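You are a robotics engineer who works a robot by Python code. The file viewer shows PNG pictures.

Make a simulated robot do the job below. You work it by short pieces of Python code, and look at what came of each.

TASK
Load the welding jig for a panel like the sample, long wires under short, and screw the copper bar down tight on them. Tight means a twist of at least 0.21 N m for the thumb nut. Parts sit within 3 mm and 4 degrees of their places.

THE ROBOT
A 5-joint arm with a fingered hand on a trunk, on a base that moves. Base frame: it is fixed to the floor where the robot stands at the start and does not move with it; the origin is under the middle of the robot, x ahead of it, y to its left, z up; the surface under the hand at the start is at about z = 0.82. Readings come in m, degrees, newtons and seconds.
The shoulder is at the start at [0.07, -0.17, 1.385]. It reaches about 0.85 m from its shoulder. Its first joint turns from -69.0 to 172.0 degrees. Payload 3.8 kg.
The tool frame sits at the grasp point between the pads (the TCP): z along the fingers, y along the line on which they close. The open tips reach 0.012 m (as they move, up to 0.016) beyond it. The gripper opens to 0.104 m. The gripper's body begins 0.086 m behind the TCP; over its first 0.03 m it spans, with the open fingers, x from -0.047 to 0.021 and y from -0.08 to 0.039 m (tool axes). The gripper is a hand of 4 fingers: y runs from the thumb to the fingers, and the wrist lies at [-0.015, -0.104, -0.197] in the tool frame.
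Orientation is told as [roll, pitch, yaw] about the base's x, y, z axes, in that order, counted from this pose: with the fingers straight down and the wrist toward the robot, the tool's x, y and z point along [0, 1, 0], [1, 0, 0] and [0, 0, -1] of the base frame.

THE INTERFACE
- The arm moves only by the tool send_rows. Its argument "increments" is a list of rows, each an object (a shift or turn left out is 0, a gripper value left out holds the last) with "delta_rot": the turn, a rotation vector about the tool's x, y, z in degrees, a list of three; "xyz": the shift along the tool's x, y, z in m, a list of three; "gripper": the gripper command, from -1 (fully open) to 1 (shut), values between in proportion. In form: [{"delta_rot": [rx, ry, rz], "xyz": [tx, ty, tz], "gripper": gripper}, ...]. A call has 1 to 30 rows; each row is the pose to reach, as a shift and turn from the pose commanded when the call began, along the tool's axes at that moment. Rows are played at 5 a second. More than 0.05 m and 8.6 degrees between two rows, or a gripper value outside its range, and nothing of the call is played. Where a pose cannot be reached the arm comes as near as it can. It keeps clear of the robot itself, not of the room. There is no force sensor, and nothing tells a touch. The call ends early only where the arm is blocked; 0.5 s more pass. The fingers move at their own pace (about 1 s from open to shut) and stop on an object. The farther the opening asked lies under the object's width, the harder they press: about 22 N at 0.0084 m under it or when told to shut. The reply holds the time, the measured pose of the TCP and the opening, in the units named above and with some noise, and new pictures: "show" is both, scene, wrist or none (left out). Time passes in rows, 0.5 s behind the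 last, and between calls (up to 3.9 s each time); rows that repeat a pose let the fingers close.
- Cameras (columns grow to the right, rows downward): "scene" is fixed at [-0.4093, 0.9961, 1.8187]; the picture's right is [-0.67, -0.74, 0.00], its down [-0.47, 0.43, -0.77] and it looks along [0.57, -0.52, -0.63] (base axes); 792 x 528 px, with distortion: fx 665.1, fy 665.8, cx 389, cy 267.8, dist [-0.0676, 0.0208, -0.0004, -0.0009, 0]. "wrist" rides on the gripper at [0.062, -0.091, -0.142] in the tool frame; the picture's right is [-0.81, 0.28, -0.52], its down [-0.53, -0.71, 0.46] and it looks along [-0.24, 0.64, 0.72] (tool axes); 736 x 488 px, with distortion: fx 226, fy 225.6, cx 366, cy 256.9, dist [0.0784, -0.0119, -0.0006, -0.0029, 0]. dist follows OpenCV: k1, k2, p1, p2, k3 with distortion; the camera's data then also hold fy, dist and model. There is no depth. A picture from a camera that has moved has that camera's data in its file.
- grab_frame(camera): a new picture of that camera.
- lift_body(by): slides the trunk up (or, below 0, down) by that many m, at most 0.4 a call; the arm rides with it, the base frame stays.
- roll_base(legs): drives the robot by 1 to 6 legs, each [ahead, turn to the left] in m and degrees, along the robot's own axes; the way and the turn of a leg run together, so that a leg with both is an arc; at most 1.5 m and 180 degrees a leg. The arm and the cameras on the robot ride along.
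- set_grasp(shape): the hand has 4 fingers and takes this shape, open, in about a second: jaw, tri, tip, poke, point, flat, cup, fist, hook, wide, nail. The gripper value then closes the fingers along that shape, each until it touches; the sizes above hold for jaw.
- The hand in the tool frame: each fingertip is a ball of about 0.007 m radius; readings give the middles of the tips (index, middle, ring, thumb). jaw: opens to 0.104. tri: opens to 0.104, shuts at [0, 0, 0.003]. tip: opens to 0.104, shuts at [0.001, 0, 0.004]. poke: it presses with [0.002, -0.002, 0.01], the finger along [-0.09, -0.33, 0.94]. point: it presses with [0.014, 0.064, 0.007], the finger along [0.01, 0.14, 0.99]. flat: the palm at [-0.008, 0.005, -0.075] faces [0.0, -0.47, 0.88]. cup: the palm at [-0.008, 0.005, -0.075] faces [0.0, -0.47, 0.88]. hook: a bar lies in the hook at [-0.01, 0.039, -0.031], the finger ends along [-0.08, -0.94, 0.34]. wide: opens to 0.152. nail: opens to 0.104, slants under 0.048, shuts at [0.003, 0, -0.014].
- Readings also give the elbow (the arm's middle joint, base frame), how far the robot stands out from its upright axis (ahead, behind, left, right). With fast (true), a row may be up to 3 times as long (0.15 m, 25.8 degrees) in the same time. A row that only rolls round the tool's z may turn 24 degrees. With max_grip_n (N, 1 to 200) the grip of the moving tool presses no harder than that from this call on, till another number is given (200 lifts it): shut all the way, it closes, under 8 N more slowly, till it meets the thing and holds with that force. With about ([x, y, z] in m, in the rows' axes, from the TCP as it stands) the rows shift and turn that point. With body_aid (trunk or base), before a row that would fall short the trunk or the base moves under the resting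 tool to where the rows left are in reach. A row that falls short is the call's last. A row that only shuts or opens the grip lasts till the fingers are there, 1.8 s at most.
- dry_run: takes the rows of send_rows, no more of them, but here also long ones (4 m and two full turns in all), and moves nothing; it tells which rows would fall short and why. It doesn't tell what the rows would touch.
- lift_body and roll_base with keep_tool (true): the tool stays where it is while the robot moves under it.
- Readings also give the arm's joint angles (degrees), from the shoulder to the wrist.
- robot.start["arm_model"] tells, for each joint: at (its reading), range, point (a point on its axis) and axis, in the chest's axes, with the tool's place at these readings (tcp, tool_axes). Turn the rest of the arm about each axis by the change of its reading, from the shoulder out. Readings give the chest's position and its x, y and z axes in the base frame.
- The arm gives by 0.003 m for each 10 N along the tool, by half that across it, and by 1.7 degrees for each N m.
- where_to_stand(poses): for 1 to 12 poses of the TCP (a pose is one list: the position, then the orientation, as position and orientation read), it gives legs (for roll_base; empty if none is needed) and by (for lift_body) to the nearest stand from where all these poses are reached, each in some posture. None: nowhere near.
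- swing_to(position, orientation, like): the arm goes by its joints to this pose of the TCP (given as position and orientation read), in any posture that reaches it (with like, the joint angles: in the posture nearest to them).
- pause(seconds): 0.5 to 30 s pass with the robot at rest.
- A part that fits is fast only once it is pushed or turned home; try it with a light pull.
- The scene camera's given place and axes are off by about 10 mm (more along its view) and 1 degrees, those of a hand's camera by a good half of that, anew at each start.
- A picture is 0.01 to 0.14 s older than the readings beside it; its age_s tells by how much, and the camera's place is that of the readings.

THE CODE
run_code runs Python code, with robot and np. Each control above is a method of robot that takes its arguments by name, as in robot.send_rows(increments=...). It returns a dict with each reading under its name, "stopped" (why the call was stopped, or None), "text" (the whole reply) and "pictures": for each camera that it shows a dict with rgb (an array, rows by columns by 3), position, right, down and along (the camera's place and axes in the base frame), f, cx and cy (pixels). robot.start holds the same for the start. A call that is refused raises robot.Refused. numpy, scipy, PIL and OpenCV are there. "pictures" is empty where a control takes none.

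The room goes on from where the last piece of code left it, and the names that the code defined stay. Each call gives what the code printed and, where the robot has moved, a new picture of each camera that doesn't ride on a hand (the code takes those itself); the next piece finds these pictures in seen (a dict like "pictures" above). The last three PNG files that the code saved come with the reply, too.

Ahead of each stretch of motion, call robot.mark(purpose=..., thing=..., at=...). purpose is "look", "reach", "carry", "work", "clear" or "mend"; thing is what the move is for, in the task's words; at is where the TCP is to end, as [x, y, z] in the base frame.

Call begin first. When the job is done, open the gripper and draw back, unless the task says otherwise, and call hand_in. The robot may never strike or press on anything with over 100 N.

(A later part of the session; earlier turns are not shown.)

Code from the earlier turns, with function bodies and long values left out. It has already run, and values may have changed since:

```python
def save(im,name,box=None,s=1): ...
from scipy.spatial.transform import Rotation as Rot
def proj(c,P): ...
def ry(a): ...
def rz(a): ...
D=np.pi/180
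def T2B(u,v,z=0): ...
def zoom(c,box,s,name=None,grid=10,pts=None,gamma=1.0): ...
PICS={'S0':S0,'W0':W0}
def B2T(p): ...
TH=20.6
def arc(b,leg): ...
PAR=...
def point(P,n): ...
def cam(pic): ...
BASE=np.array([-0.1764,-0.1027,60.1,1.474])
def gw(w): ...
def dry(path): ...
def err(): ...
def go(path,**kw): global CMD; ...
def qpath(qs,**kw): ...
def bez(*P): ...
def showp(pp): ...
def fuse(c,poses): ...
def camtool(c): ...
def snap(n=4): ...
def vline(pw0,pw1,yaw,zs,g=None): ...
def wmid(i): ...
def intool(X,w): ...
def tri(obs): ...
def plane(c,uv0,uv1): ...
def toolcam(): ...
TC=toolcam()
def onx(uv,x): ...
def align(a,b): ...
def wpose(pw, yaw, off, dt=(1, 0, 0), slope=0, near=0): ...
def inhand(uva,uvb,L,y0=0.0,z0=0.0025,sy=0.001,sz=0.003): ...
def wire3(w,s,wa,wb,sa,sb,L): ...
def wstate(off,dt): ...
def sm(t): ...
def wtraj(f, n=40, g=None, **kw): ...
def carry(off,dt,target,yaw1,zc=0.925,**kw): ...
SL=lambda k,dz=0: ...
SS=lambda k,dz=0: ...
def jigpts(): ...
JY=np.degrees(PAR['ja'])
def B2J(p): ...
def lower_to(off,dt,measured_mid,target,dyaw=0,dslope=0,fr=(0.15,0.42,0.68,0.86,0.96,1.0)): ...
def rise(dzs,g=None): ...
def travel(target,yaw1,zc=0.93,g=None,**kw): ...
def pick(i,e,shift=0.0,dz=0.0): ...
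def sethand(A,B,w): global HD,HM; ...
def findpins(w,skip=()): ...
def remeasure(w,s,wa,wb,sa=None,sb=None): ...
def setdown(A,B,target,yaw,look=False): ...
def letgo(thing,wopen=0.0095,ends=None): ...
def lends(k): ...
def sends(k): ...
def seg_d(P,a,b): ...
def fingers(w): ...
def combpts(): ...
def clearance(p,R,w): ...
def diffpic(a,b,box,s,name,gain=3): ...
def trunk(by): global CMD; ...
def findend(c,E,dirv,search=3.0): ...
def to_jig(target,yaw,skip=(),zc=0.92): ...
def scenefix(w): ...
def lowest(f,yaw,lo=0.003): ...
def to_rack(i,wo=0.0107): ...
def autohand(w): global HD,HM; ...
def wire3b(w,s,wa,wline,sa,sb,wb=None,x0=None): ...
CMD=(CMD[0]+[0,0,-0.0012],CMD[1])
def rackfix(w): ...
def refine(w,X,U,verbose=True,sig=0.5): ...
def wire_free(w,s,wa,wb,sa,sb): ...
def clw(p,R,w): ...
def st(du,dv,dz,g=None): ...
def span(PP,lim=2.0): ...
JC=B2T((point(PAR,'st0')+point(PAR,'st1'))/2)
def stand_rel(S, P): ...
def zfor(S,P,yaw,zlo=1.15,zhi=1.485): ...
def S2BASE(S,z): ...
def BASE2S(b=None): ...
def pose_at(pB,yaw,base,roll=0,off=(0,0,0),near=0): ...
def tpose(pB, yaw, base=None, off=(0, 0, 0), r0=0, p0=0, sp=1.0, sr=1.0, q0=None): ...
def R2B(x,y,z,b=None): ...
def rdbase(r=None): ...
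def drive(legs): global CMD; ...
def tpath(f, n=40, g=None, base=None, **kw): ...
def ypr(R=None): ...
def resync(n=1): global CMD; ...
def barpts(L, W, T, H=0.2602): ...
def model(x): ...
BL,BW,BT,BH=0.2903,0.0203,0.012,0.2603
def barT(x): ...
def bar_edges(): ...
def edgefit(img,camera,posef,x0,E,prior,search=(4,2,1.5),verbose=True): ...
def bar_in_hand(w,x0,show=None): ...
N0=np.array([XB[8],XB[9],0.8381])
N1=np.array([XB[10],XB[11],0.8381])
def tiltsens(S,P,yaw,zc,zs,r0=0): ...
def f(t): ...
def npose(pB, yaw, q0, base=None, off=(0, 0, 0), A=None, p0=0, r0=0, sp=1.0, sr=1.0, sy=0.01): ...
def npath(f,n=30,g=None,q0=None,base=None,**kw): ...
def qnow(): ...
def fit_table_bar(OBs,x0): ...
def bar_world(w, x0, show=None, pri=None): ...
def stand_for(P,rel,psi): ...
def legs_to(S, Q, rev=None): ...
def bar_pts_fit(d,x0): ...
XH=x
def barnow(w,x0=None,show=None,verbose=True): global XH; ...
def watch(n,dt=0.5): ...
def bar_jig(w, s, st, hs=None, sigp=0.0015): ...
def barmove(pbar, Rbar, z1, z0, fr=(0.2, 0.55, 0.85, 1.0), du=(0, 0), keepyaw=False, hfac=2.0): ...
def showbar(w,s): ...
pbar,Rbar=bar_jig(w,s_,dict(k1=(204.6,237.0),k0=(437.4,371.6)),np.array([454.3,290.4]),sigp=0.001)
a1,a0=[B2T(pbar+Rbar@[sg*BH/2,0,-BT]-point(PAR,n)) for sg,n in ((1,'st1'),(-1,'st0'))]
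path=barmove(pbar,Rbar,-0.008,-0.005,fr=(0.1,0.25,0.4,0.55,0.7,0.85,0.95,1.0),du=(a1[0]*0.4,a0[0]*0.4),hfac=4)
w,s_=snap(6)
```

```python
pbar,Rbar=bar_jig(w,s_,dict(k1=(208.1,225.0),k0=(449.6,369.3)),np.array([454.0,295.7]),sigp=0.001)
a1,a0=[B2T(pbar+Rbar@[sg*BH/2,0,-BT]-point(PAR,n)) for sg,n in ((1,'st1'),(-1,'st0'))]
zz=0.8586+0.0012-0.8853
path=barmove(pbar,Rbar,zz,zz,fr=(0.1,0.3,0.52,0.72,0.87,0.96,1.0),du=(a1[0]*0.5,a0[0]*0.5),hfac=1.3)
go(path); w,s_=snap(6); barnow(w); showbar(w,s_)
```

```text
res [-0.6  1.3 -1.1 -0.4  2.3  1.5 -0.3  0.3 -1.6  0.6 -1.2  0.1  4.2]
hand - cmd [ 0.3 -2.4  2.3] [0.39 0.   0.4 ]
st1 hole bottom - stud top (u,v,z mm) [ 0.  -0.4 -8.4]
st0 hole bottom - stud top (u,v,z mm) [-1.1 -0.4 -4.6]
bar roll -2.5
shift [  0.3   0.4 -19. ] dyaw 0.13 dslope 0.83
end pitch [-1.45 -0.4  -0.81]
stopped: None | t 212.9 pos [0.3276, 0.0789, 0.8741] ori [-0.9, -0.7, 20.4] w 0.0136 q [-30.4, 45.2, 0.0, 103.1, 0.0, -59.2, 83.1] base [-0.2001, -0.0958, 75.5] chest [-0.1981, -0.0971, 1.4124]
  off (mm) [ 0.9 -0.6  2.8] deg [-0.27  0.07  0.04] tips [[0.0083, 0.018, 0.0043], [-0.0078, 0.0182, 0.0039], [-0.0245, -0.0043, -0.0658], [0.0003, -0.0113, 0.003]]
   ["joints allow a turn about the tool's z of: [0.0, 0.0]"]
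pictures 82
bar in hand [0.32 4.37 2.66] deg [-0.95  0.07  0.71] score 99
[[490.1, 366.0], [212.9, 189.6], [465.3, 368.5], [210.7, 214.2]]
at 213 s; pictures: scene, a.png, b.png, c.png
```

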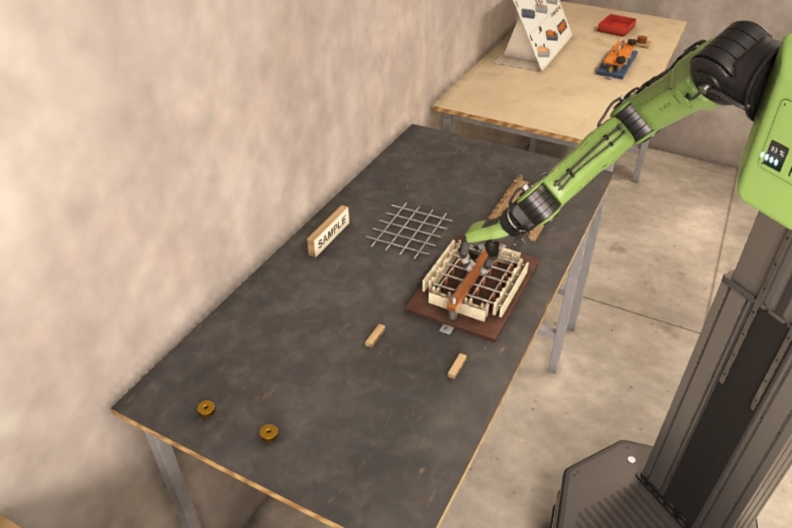

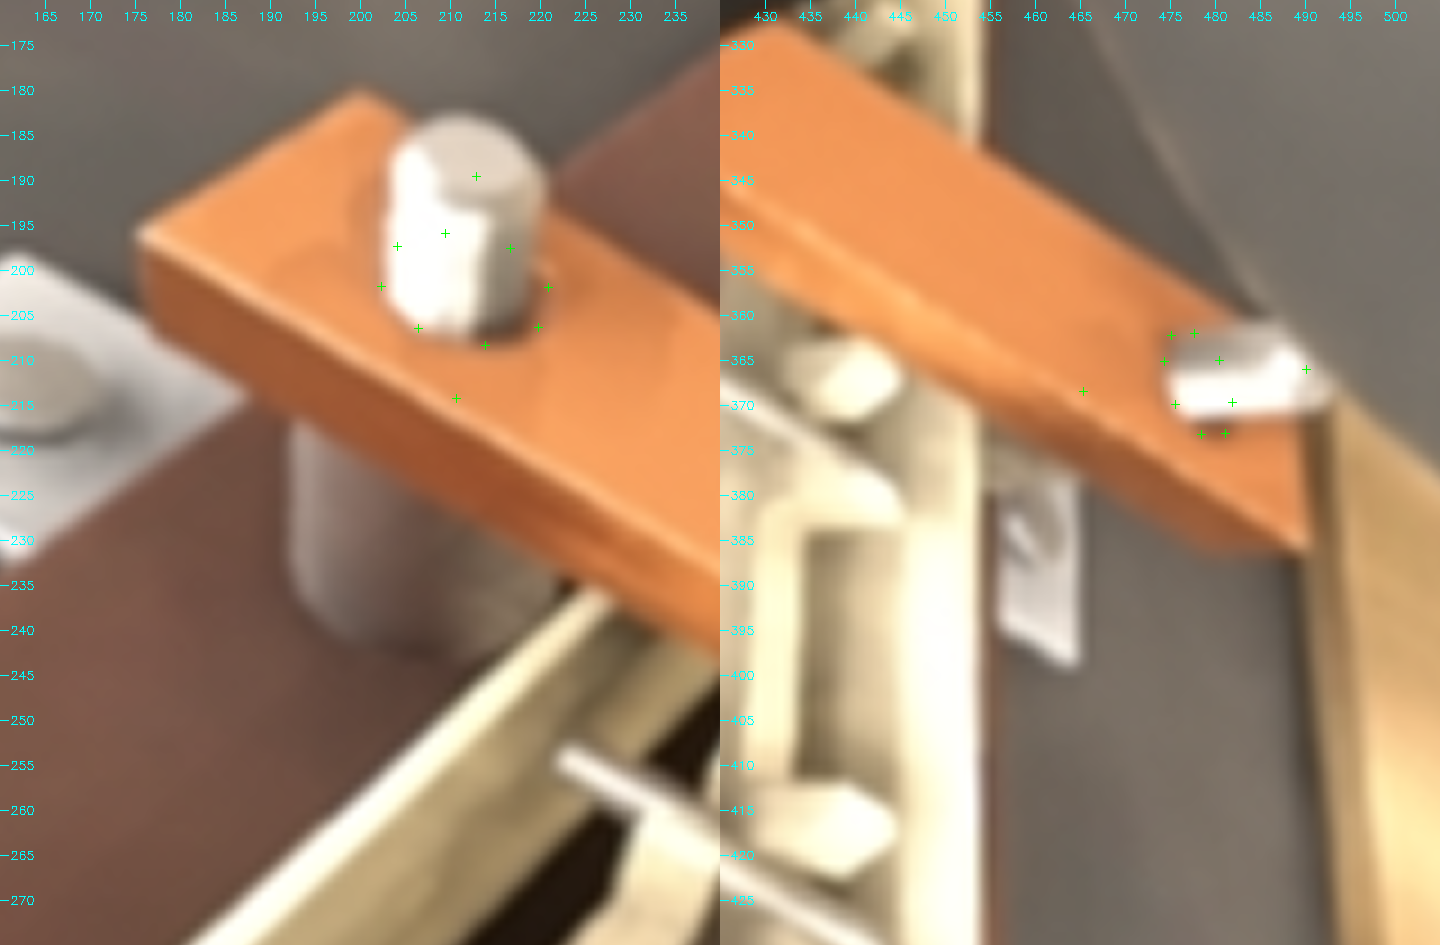

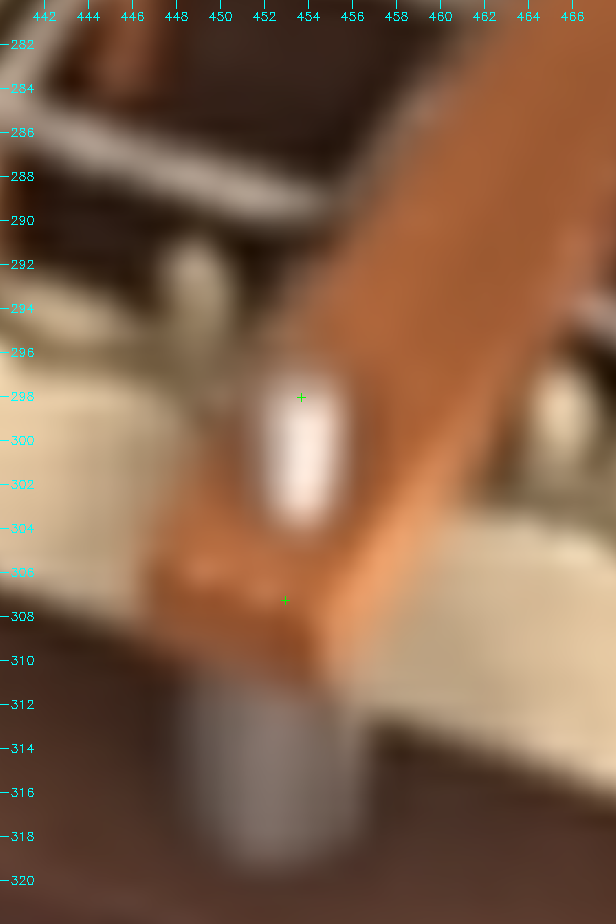

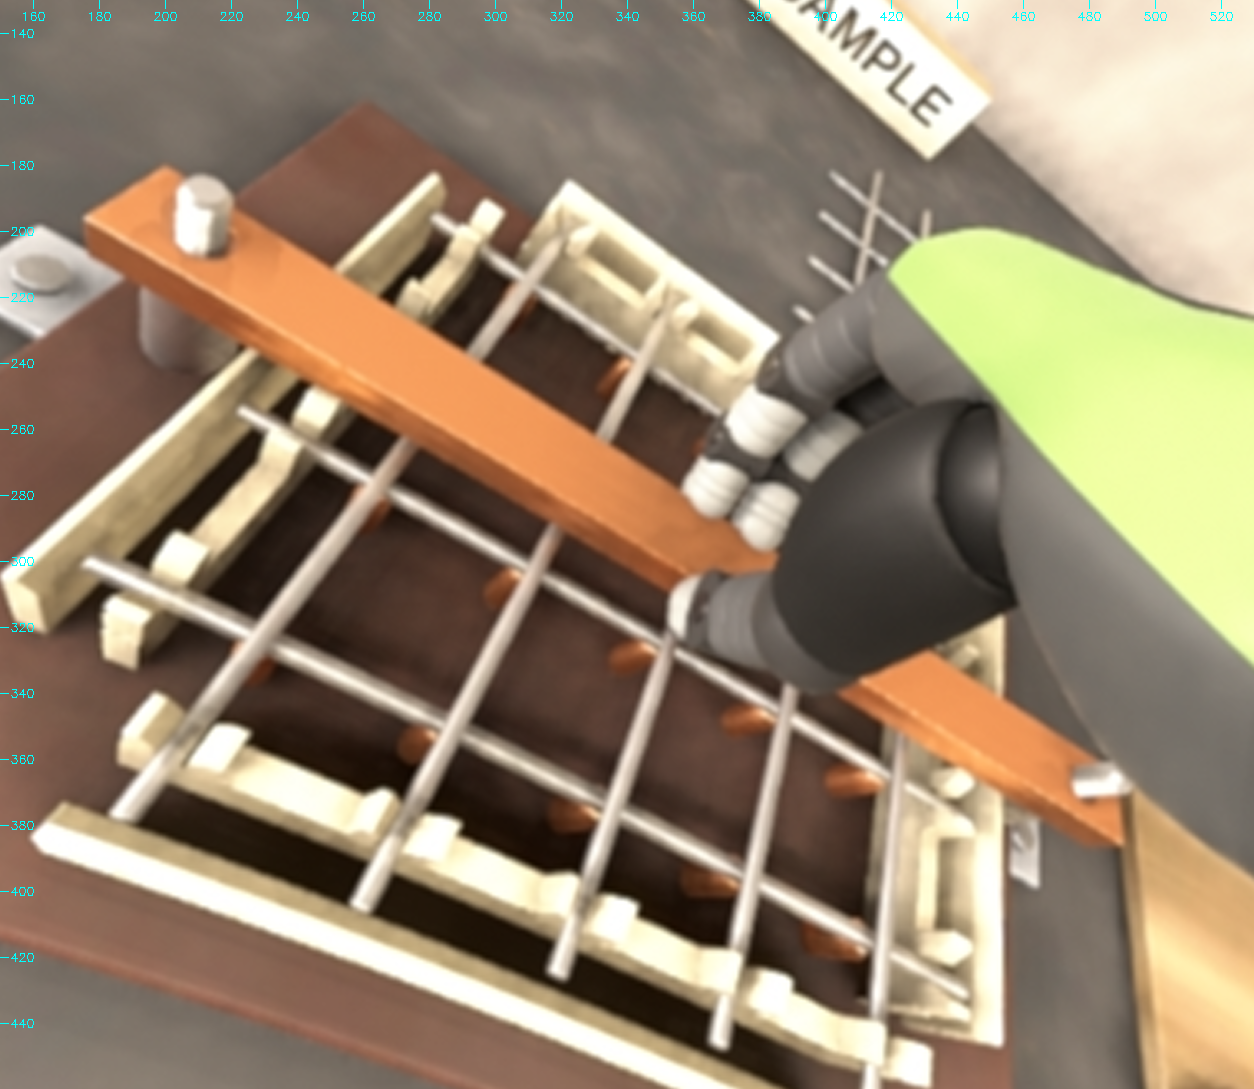

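```python
resync(); SP=BASE2S()
def stroke_tilts(rel,z,yaws,zc=None,q0=(-53,71,105,-14,71)):
    b=np.array([0,0,TH,BASE[3] if zc is None else zc]); q=np.array(q0,float); out=[]; P=np.r_[rz(TH*D)[:2,:2]@np.array(rel),z]
    for y in yaws:
        s=npose(P,y,q,b,sy=0.05)
        if s is None: out.append([99,99]); continue
        q=s[3]; out.append(s[2][:2] if abs(s[2][2]-y)<1 else [99,99])
    return np.array(out)
ys=[15,0,-20,-45,-70,-95,-110,-120]
res=[]
for x in (0.265,0.275,0.285,0.295):
    for y in (-0.425,-0.435,-0.445,-0.455,-0.465):
        T=[stroke_tilts((x,y),z,ys) for z in (0.902,0.887)]; m=np.array([np.hypot(*t.T) for t in T]).max(0); res.append((m[:7].max(),x,y,m.round(1)))
for r_ in sorted(res,key=lambda a:a[0])[:8]: print(r_[1],r_[2],r_[3])
```

```text
stand [-0.2202 -0.0216 54.8932] off (mm) [-0.   1.5  2.8] deg [-0.27  0.07  0.03]
0.265 -0.455 [5.1 4.6 3.8 0.7 1.  1.8 2.9 4.1]
0.265 -0.445 [5.1 4.1 3.4 1.1 0.8 0.8 1.9 3.2]
0.265 -0.465 [5.2 5.  4.1 0.4 1.8 2.7 3.8 5. ]
0.265 -0.435 [5.3 3.4 3.  1.5 1.6 1.3 0.9 2.2]
0.265 -0.425 [5.5 2.8 2.7 1.9 2.5 2.3 1.1 1.2]
0.275 -0.455 [7.3 2.1 2.  0.3 1.2 1.5 2.4 3.5]
0.275 -0.445 [7.3 2.3 1.7 0.4 0.7 0.6 1.4 2.6]
0.275 -0.465 [7.4 2.3 2.3 0.6 2.  2.4 3.3 4.4]
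at 213 s; pictures: none, as the robot has not moved
```

```python
ys=[8,0,-15,-30,-50,-75,-95,-110,-120]
for x in (0.275,0.283,0.291):
    for y in (-0.435,-0.443,-0.451):
        print(x,y,' | '.join(' '.join(f'{a:4.1f}' for a in stroke_tilts((x,y),z,ys)[:,0]) for z in (0.902,0.887)))
print(stroke_tilts((0.283,-0.443),0.895,ys).round(1).T)
for L,a in ((0.30,0),(0.33,0),(0.33,10),(0.33,20),(0.36,15),(0.36,25)):
    S=arc(SP,(L,a)); b=S2BASE(S,BASE[3]); row=[]
    for yr in (-90,-70,-55,-45,-35,-25):
        s=npose(T2B(N0[0],N0[1],0.836),yr+S[2],[10,20,70,-70,60],b); row.append('   none   ' if s is None else f'{yr}: {s[2][0]:4.1f},{s[2][1]:4.1f}')
    print(L,a,S.round(3),'leg',np.hypot(S[0]-0.19,S[1]-0.555).round(3),stand_rel(S,N0).round(3),' | '.join(row))
```

```text
0.275 -0.435 -0.3  1.1  1.6  0.9  0.2  0.5  0.5 -0.4 -1.6 | -4.2 -2.4 -0.3  0.4  0.9  1.7  1.6  0.6 -0.7
0.275 -0.443  0.1  1.5  1.9  0.9 -0.1 -0.2 -0.3 -1.2 -2.3 | -4.1 -2.2 -0.2  0.3  0.5  1.0  0.8 -0.2 -1.4
0.275 -0.451  0.3  1.9  2.2  1.0 -0.5 -0.9 -1.1 -2.0 -3.0 | -3.9 -2.1 -0.1  0.2  0.1  0.3  0.1 -0.9 -2.1
0.283 -0.435 -2.1 -0.7  0.2 -0.1 -0.2  0.5  0.7 -0.1 -1.1 | -5.6 -3.8 -1.5 -0.4  0.5  1.7  1.8  0.9 -0.2
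0.283 -0.443 -1.8 -0.3  0.5 -0.1 -0.6 -0.2 -0.1 -0.8 -1.9 | -5.5 -3.6 -1.4 -0.6  0.1  1.0  1.1  0.2 -0.9
0.283 -0.451 -1.6 -0.0  0.7 -0.0 -1.0 -0.9 -0.8 -1.6 -2.6 | -5.4 -3.5 -1.3 -0.7 -0.4  0.3  0.3 -0.5 -1.6
0.291 -0.435 -3.9 -2.4 -1.1 -1.0 -0.6  0.6  1.0  0.3 -0.7 | -6.9 -5.1 -2.6 -1.2  0.1  1.7  2.1  1.3  0.2
0.291 -0.443 -3.6 -2.1 -0.9 -1.0 -1.1 -0.1  0.2 -0.4 -1.4 | -6.8 -5.0 -2.6 -1.4 -0.3  1.0  1.3  0.6 -0.5
0.291 -0.451 -3.4 -1.8 -0.7 -1.0 -1.5 -0.8 -0.5 -1.1 -2.1 | -6.7 -4.9 -2.5 -1.5 -0.8  0.3  0.6 -0.1 -1.2
[[-3.7 -2.  -0.5 -0.3 -0.3  0.4  0.5 -0.3 -1.4]
 [-1.7 -0.5  0.   0.   0.   0.  -0.   0.1  0.3]]
0.3 0 [-0.048  0.224 54.893] leg 0.408 [ 0.563 -0.289] -90: 26.2, 5.1 | -70: 20.9, 9.8 | -55: 14.8,10.8 | -45: 10.3, 9.8 | -35:  5.7, 7.3 | -25:  1.7, 3.2
0.33 0 [-0.03   0.248 54.893] leg 0.378 [ 0.533 -0.289] -90: 25.2, 4.1 | -70: 20.3, 8.9 | -55: 14.5,10.0 | -45: 10.1, 9.2 | -35:  5.6, 6.8 | -25:  1.6, 2.8
0.33 10 [-0.055  0.263 64.893] leg 0.381 [ 0.471 -0.406] -90: 14.4, 3.0 | -70: 10.0, 4.3 | -55:  5.4, 3.3 | -45:  1.9, 1.5 | -35: -1.5,-1.5 | -25: -4.7,-5.7
0.33 20 [-0.081  0.276 74.893] leg 0.389 [ 0.389 -0.51 ] -90:  3.7, 0.6 | -70:  0.6, 0.2 | -55: -2.6,-1.0 | -45: -5.2,-2.2 | -35: -7.9,-3.9 | -25: -10.8,-6.4
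0.36 15 [-0.054  0.296 69.893] leg 0.355 [ 0.403 -0.456] -90:  7.8, 1.2 | -70:  4.6, 1.5 | -55:  1.0, 0.4 | -45: -1.8,-1.0 | -35: -4.9,-3.0 | -25: -8.0,-5.8
0.36 25 [-0.083  0.308 79.893] leg 0.368 [ 0.311 -0.549] -90: -2.1,-0.1 | -70: -3.1,-0.2 | -55: -4.3,-0.4 | -45: -5.4,-0.8 | -35: -6.8,-1.5 | -25: -8.7,-3.0
at 213 s; pictures: none, as the robot has not moved
```

```python
robot.mark(purpose='clear',thing='copper bar',at=(CMD[0]+[0,0,0.035]).tolist())
y0,p0,r0=ypr(); pa=CMD[0].copy(); q=qnow(); path=[]
for dz,g in ((-0.0008,None),(-0.0008,gw(0.047)),(-0.0008,None),(0.004,None),(0.015,None),(0.028,None),(0.035,None)):
    s=npose(pa+[0,0,dz],y0,q,p0=p0,r0=r0,sr=0.1); path.append((s[0],s[1],g))
go(path); w,s_=snap(6); wbar=w
zoom(PICS[w],(130,130,530,470),3.3,'a.png',20,proj(cam(w),[point(PAR,n) for n in ('st0','st1')])); zoom(PICS[s_],(400,195,550,345),8,'b.png',10)
```

```text
stopped: None | t 216.3 pos [0.3279, 0.0789, 0.909] ori [-0.7, -3.0, 20.4] w 0.0473 q [-34.4, 51.2, 0.0, 110.0, 0.0, -63.1, 89.7] base [-0.2001, -0.0958, 75.5] chest [-0.2001, -0.0969, 1.4135]
  off (mm) [0.3 1.5 2.7] deg [-0.01 -0.06  0.04] tips [[0.0089, 0.0303, 0.0038], [-0.0091, 0.0314, 0.0039], [-0.0251, -0.0067, -0.0559], [-0.0005, -0.0325, 0.003]]
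   ["joints allow a turn about the tool's z of: [20.0, -40.0]"]
pictures 83
at 216 s; pictures: scene, a.png, b.png
```

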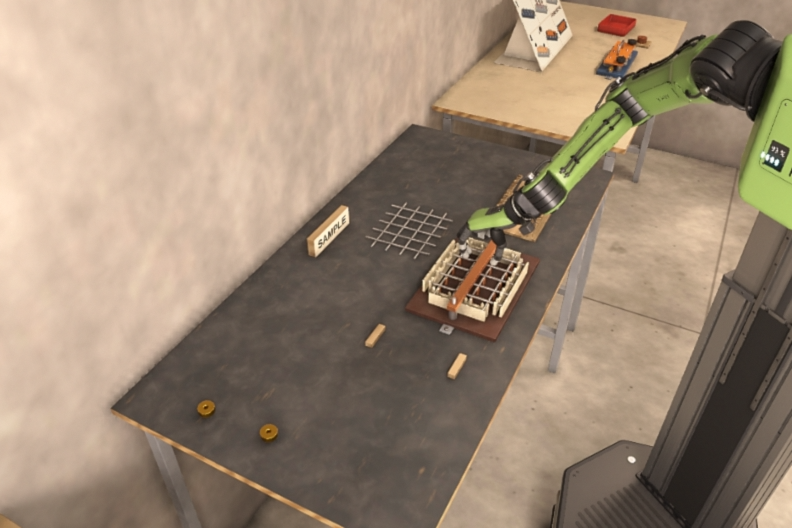

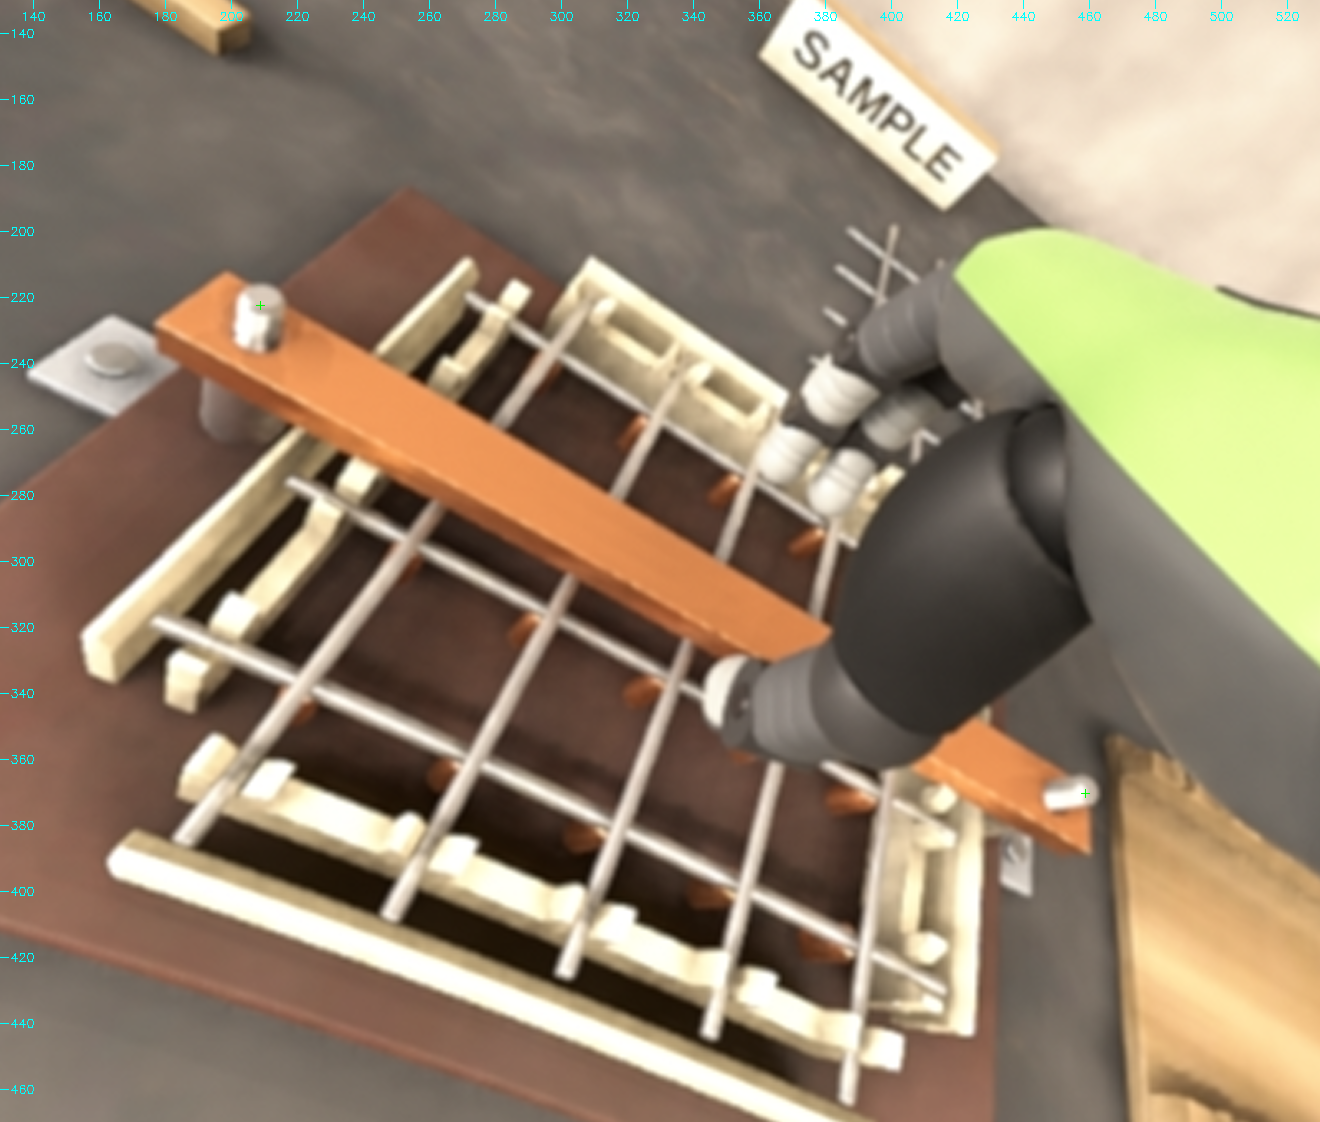

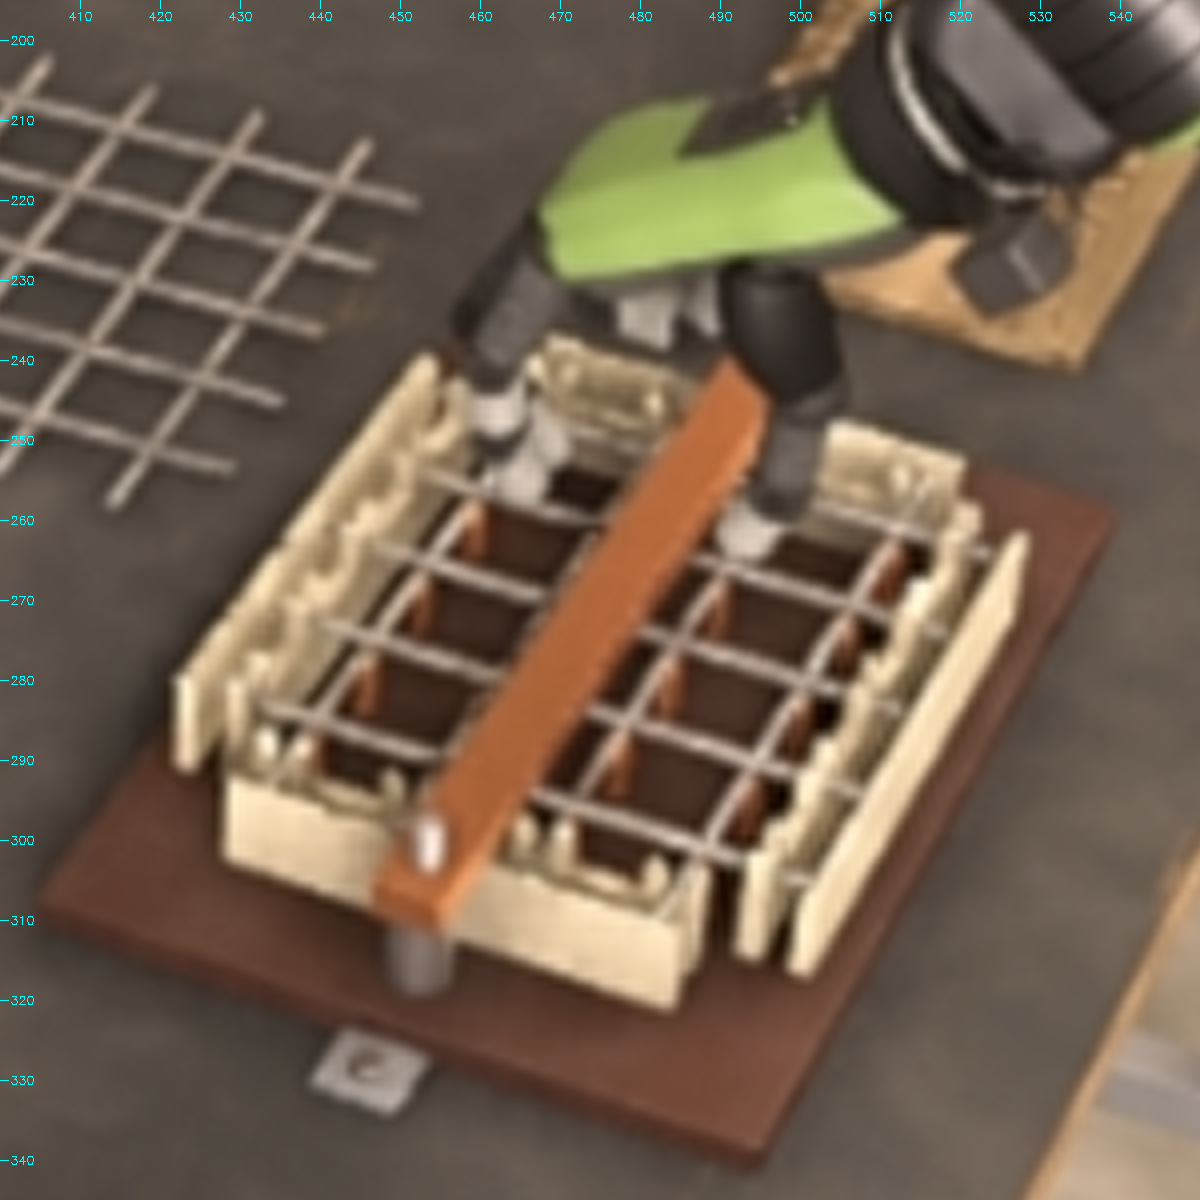

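```python
def bar_on_jig(w,x0=None):
    c=cam(w); posef=lambda x:(T2B(x[0],x[1],x[3]),rz((x[2]+TH)*D)@ry(-x[4]*D))
    x0=np.array([JC[0],JC[1],JY+90,0.8706,0]) if x0 is None else x0
    x,Q,wt=edgefit(PICS[w]['rgb'],c,posef,x0,bar_edges(),lambda y:np.r_[(y[:2]-JC[:2])/0.001,(y[2]-JY-90)/0.3],search=(3,2,1.5)); print('bar',x); return x
XBJ=bar_on_jig(w)
robot.mark(purpose='reach',thing='thumb nut',at=T2B(N0[0],N0[1],0.836).tolist())
SP=BASE2S(); y0,p0,r0=ypr(); pa=CMD[0].copy(); pb=R2B(0.465,-0.40,0.922); yb=-38+SP[2]
path=npath(lambda t:dict(pB=pa+(pb-pa)*[t,t,1-(1-t)**3],yaw=y0+(yb-y0)*t),dmax=0.04,amax=7)
for a in path: print(B2T(a[0]).round(3),np.round(ypr(a[1]),1))
r=dry(path); assert 'would fall short' not in r['text']
go(path); w84,s84=snap(6)
drive([(0.325,9.)]); w,s_=snap(6)
zoom(PICS[w84],(200,200,560,488),3.5,'a.png',20,proj(cam(w84),[point(PAR,'st1')])); zoom(PICS[w],(150,130,530,460),3.3,'b.png',20,proj(cam(w),[T2B(*N0),T2B(*N1)]))
```

```text
edge fit: n 108 median res px 0.25
bar [ 0.339  -0.0426 89.5473  0.8734 -0.1108]
[ 0.337 -0.03   0.91 ] [ 1.  -3.3 -0.1]
[ 0.343 -0.006  0.914] [ 3.4 -3.9 -0.6]
[0.35  0.026 0.919] [ 6.7 -4.2 -1.3]
[0.358 0.059 0.921] [10.  -4.2 -1.9]
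[0.366 0.091 0.922] [13.2 -3.8 -2.5]
[0.371 0.116 0.922] [15.7 -3.5 -2.7]
[0.374 0.129 0.922] [17.  -3.3 -2.9]
7 rows, max step [0.0335 3.3005] every row is in reach
stopped: None | t 218.2 pos [0.3048, 0.2523, 0.9229] ori [-3.0, -3.3, 37.7] w 0.0473 q [-2.6, 30.0, 0.0, 98.1, 0.0, -66.9, 46.0] base [-0.2001, -0.0958, 75.5] chest [-0.2001, -0.0971, 1.4135]
  off (mm) [-0.4  0.1  0.9] deg [-0.11 -0.1   0.12] tips [[0.0089, 0.0303, 0.0038], [-0.0091, 0.0314, 0.0039], [-0.0251, -0.0067, -0.0559], [-0.0005, -0.0325, 0.003]]
   ["joints allow a turn about the tool's z of: [0.0, 0.0]"]
pictures 84
stopped: None | t 220.7 pos [0.3007, 0.6373, 0.9233] ori [-3.0, -3.2, 46.6] w 0.0473 q [-2.5, 30.1, 0.0, 98.1, 0.0, -66.9, 46.1] base [-0.1465, 0.2163, 84.3] chest [-0.1452, 0.2161, 1.4131]
  stand [-0.061   0.2532 63.7475] chest z 1.4131 off (mm) [ 3.  -1.6  1.3] deg [-0.16 -0.04  0.16]
   ['stands out: [0.52, 0.272, 0.309, 0.453]', 'chest axes: [[0.0985, 0.9951, -0.001], [-0.9951, 0.0985, 0.0003], [0.0004, 0.001, 1.0]]']
pictures 85
at 221 s; pictures: scene, a.png, b.png
```

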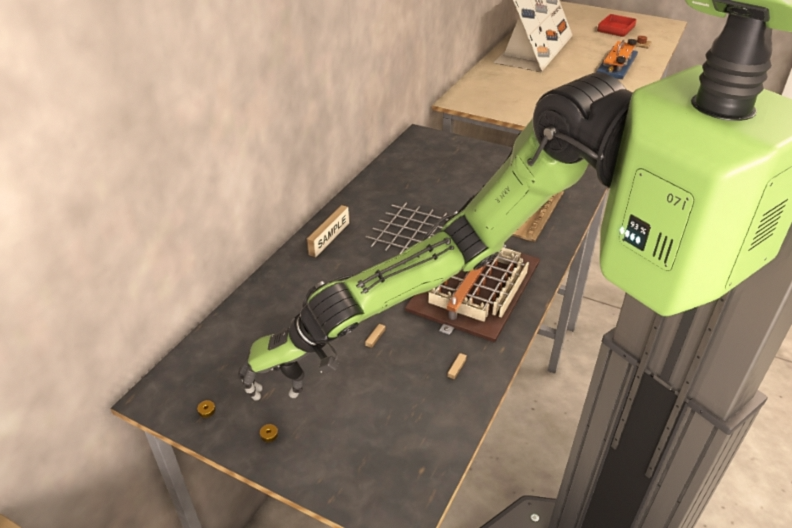

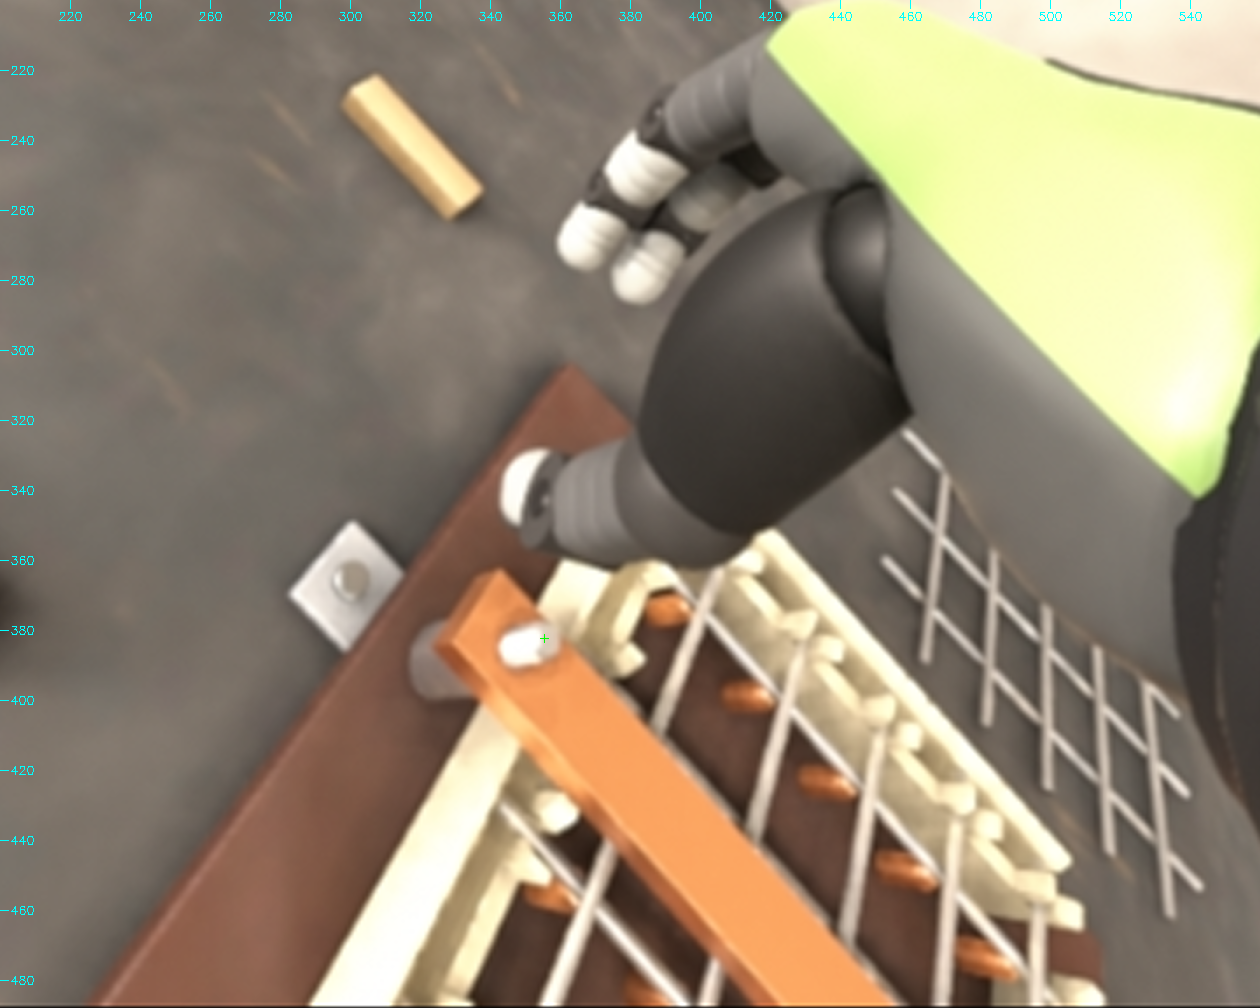

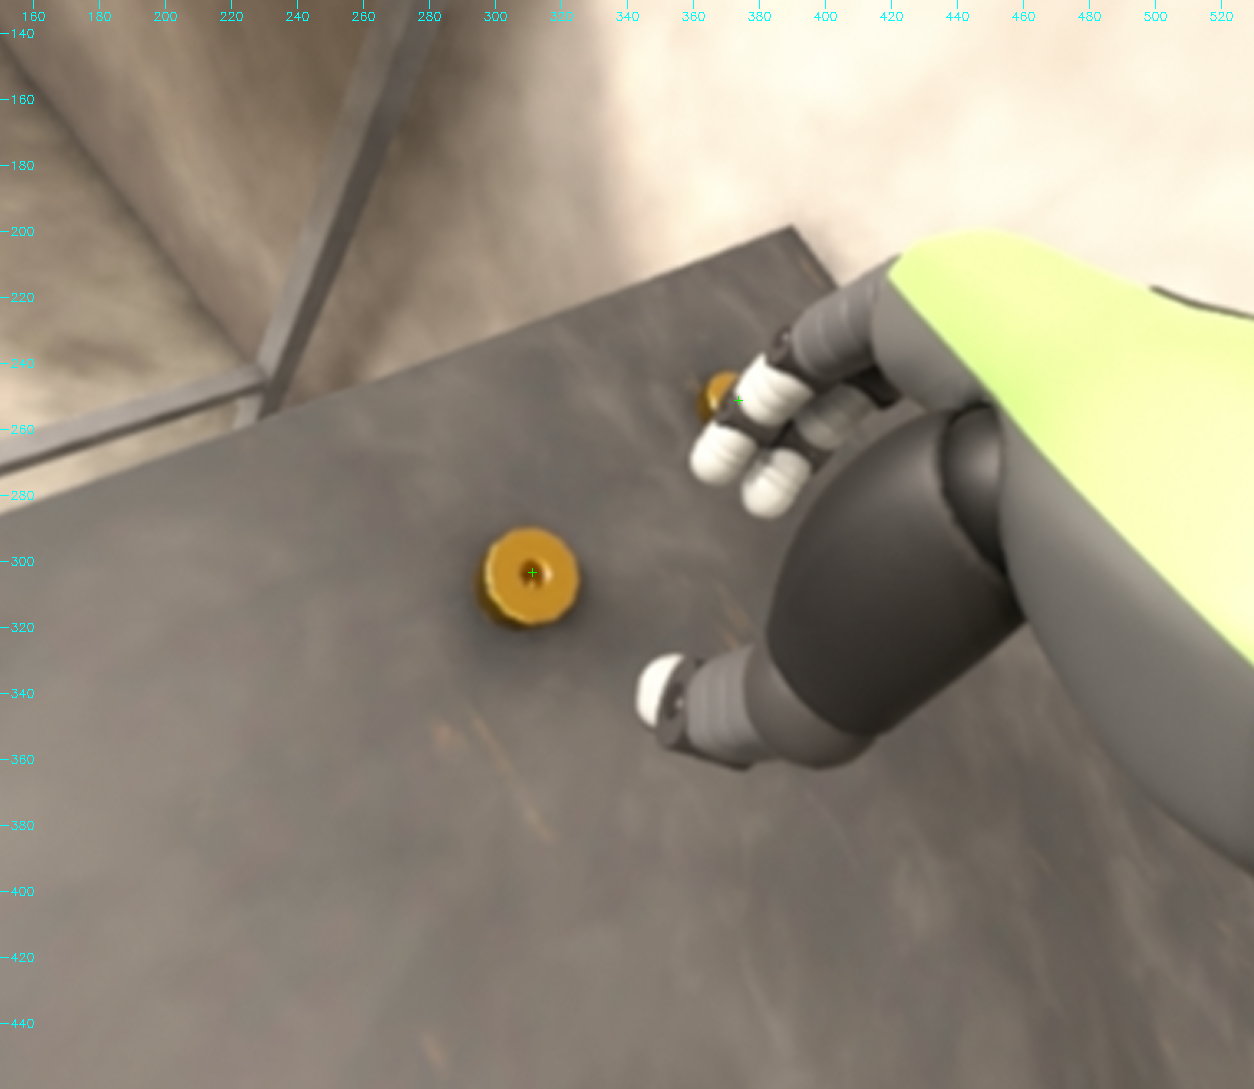

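```python
a=zoom(PICS['S82'],(440,285,470,325),18,None,5); b=zoom(PICS['S83'],(440,285,470,325),18,None,5); save(np.hstack([a,b]),'a.png')
a=zoom(PICS['W83'],(170,205,270,300),7,None,10); b=zoom(PICS['W84'],(310,350,405,445),7,None,10); save(np.hstack([a,b]),'b.png')
print(PAR['zp'],PAR['zk'],PAR['zst'],PAR['zt'],PAR['zpl'])
zoom(PICS['S85'],(420,235,535,325),11,'c.png',10)
```

```text
0.8506073477363377 0.8589772768331285 0.8852774113990002 0.8207434864498693 0.8306626770735966
at 221 s; pictures: a.png, b.png, c.png
```

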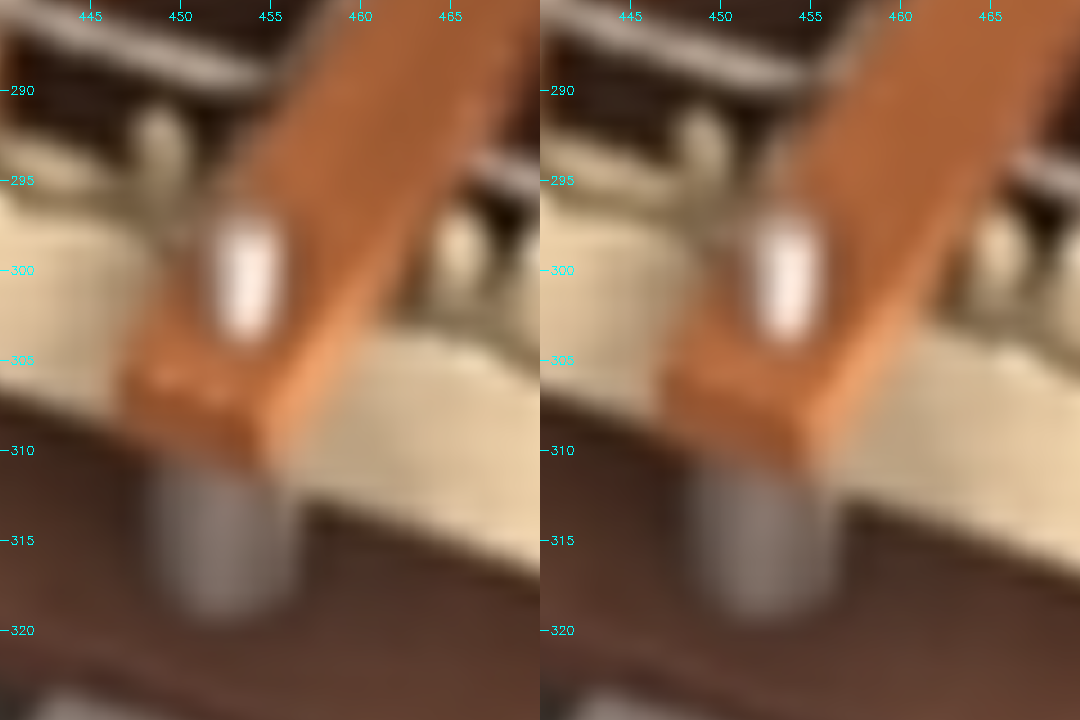

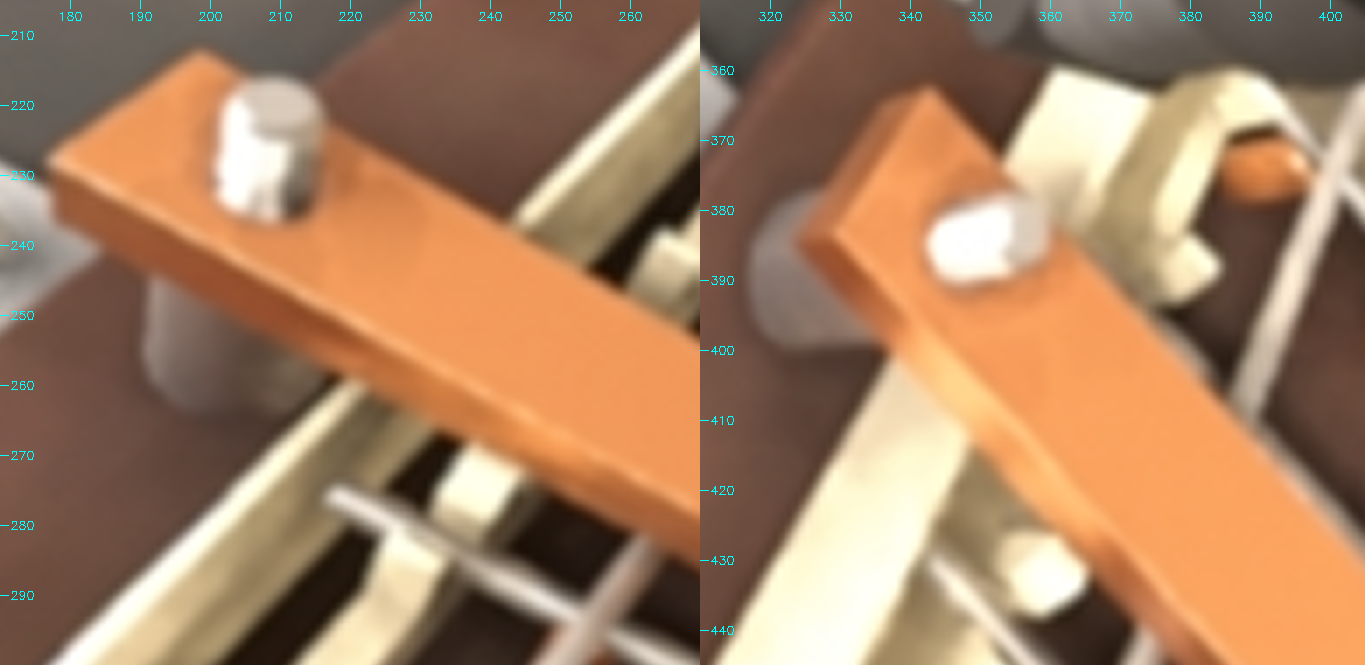

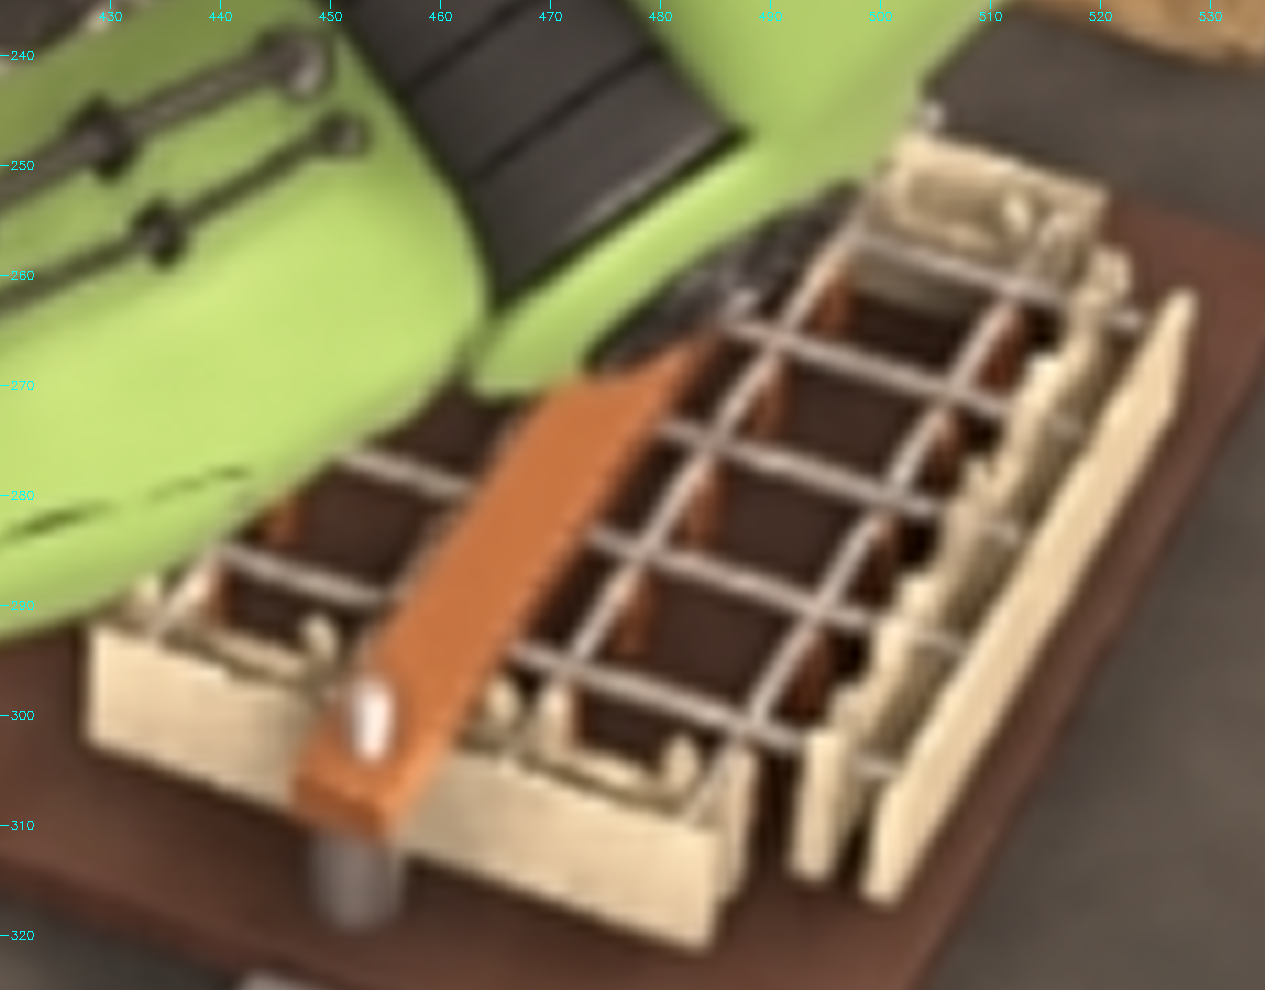

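```python
resync(); SP=BASE2S(); q=qnow()
for yr in (-48,-44,-40,-36):
    s=npose(T2B(N0[0],N0[1],0.836),yr+SP[2],q); print(yr,s[2].round(1),s[3].round(0))
from scipy.optimize import minimize_scalar
YN=minimize_scalar(lambda y:np.hypot(*npose(T2B(N0[0],N0[1],0.836),y,q)[2][:2]),bounds=(SP[2]-55,SP[2]-25),method='bounded').x; print(YN)
y0,p0,r0=ypr(); pa=CMD[0].copy(); pb=T2B(N0[0]-0.001,N0[1],0.857); bz=bez(pa,pa+(pb-pa)*[0.6,0.6,0.3],pb+[0,0,0.02],pb)
path=npath(lambda t:dict(pB=bz(t),yaw=y0+(YN-y0)*t),dmax=0.028,amax=7); r=dry(path); assert 'would fall short' not in r['text']
go(path); w,s_=snap(8)
zoom(PICS[w],(315,255,415,370),11,'a.png',5,proj(cam(w),[T2B(*N0)])); zoom(PICS[s_],(235,390,305,455),14,'b.png',10)
```

```text
stand [-0.0604  0.2528 63.7475] off (mm) [ 2.3 -1.5  1.3] deg [-0.16 -0.04  0.16]
-48 [ 3.8  3.  15.8] [  7.  23.  74. -57.  51.]
-44 [ 2.4  2.  19.8] [  6.  23.  74. -55.  48.]
-40 [ 0.9  0.9 23.8] [  5.  24.  75. -53.  44.]
-36 [-0.5 -0.5 27.7] [  5.  24.  75. -50.  40.]
26.392866627119208
5 rows, max step [0.0216 1.1315] every row is in reach
stopped: None | t 222.2 pos [0.2999, 0.6633, 0.8578] ori [-0.5, -0.4, 46.9] w 0.0473 q [3.9, 24.5, 0.0, 79.8, 0.0, -54.7, 42.0] base [-0.1465, 0.2163, 84.3] chest [-0.1446, 0.2133, 1.413]
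  off (mm) [ 3.2 -1.6  0.8] deg [-0.08  0.15 -0.1 ] tips [[0.0089, 0.0303, 0.0038], [-0.0091, 0.0314, 0.0039], [-0.0251, -0.0067, -0.0559], [-0.0005, -0.0325, 0.003]]
   ["joints allow a turn about the tool's z of: [0.0, 0.0]"]
pictures 86
at 222 s; pictures: scene, a.png, b.png
```

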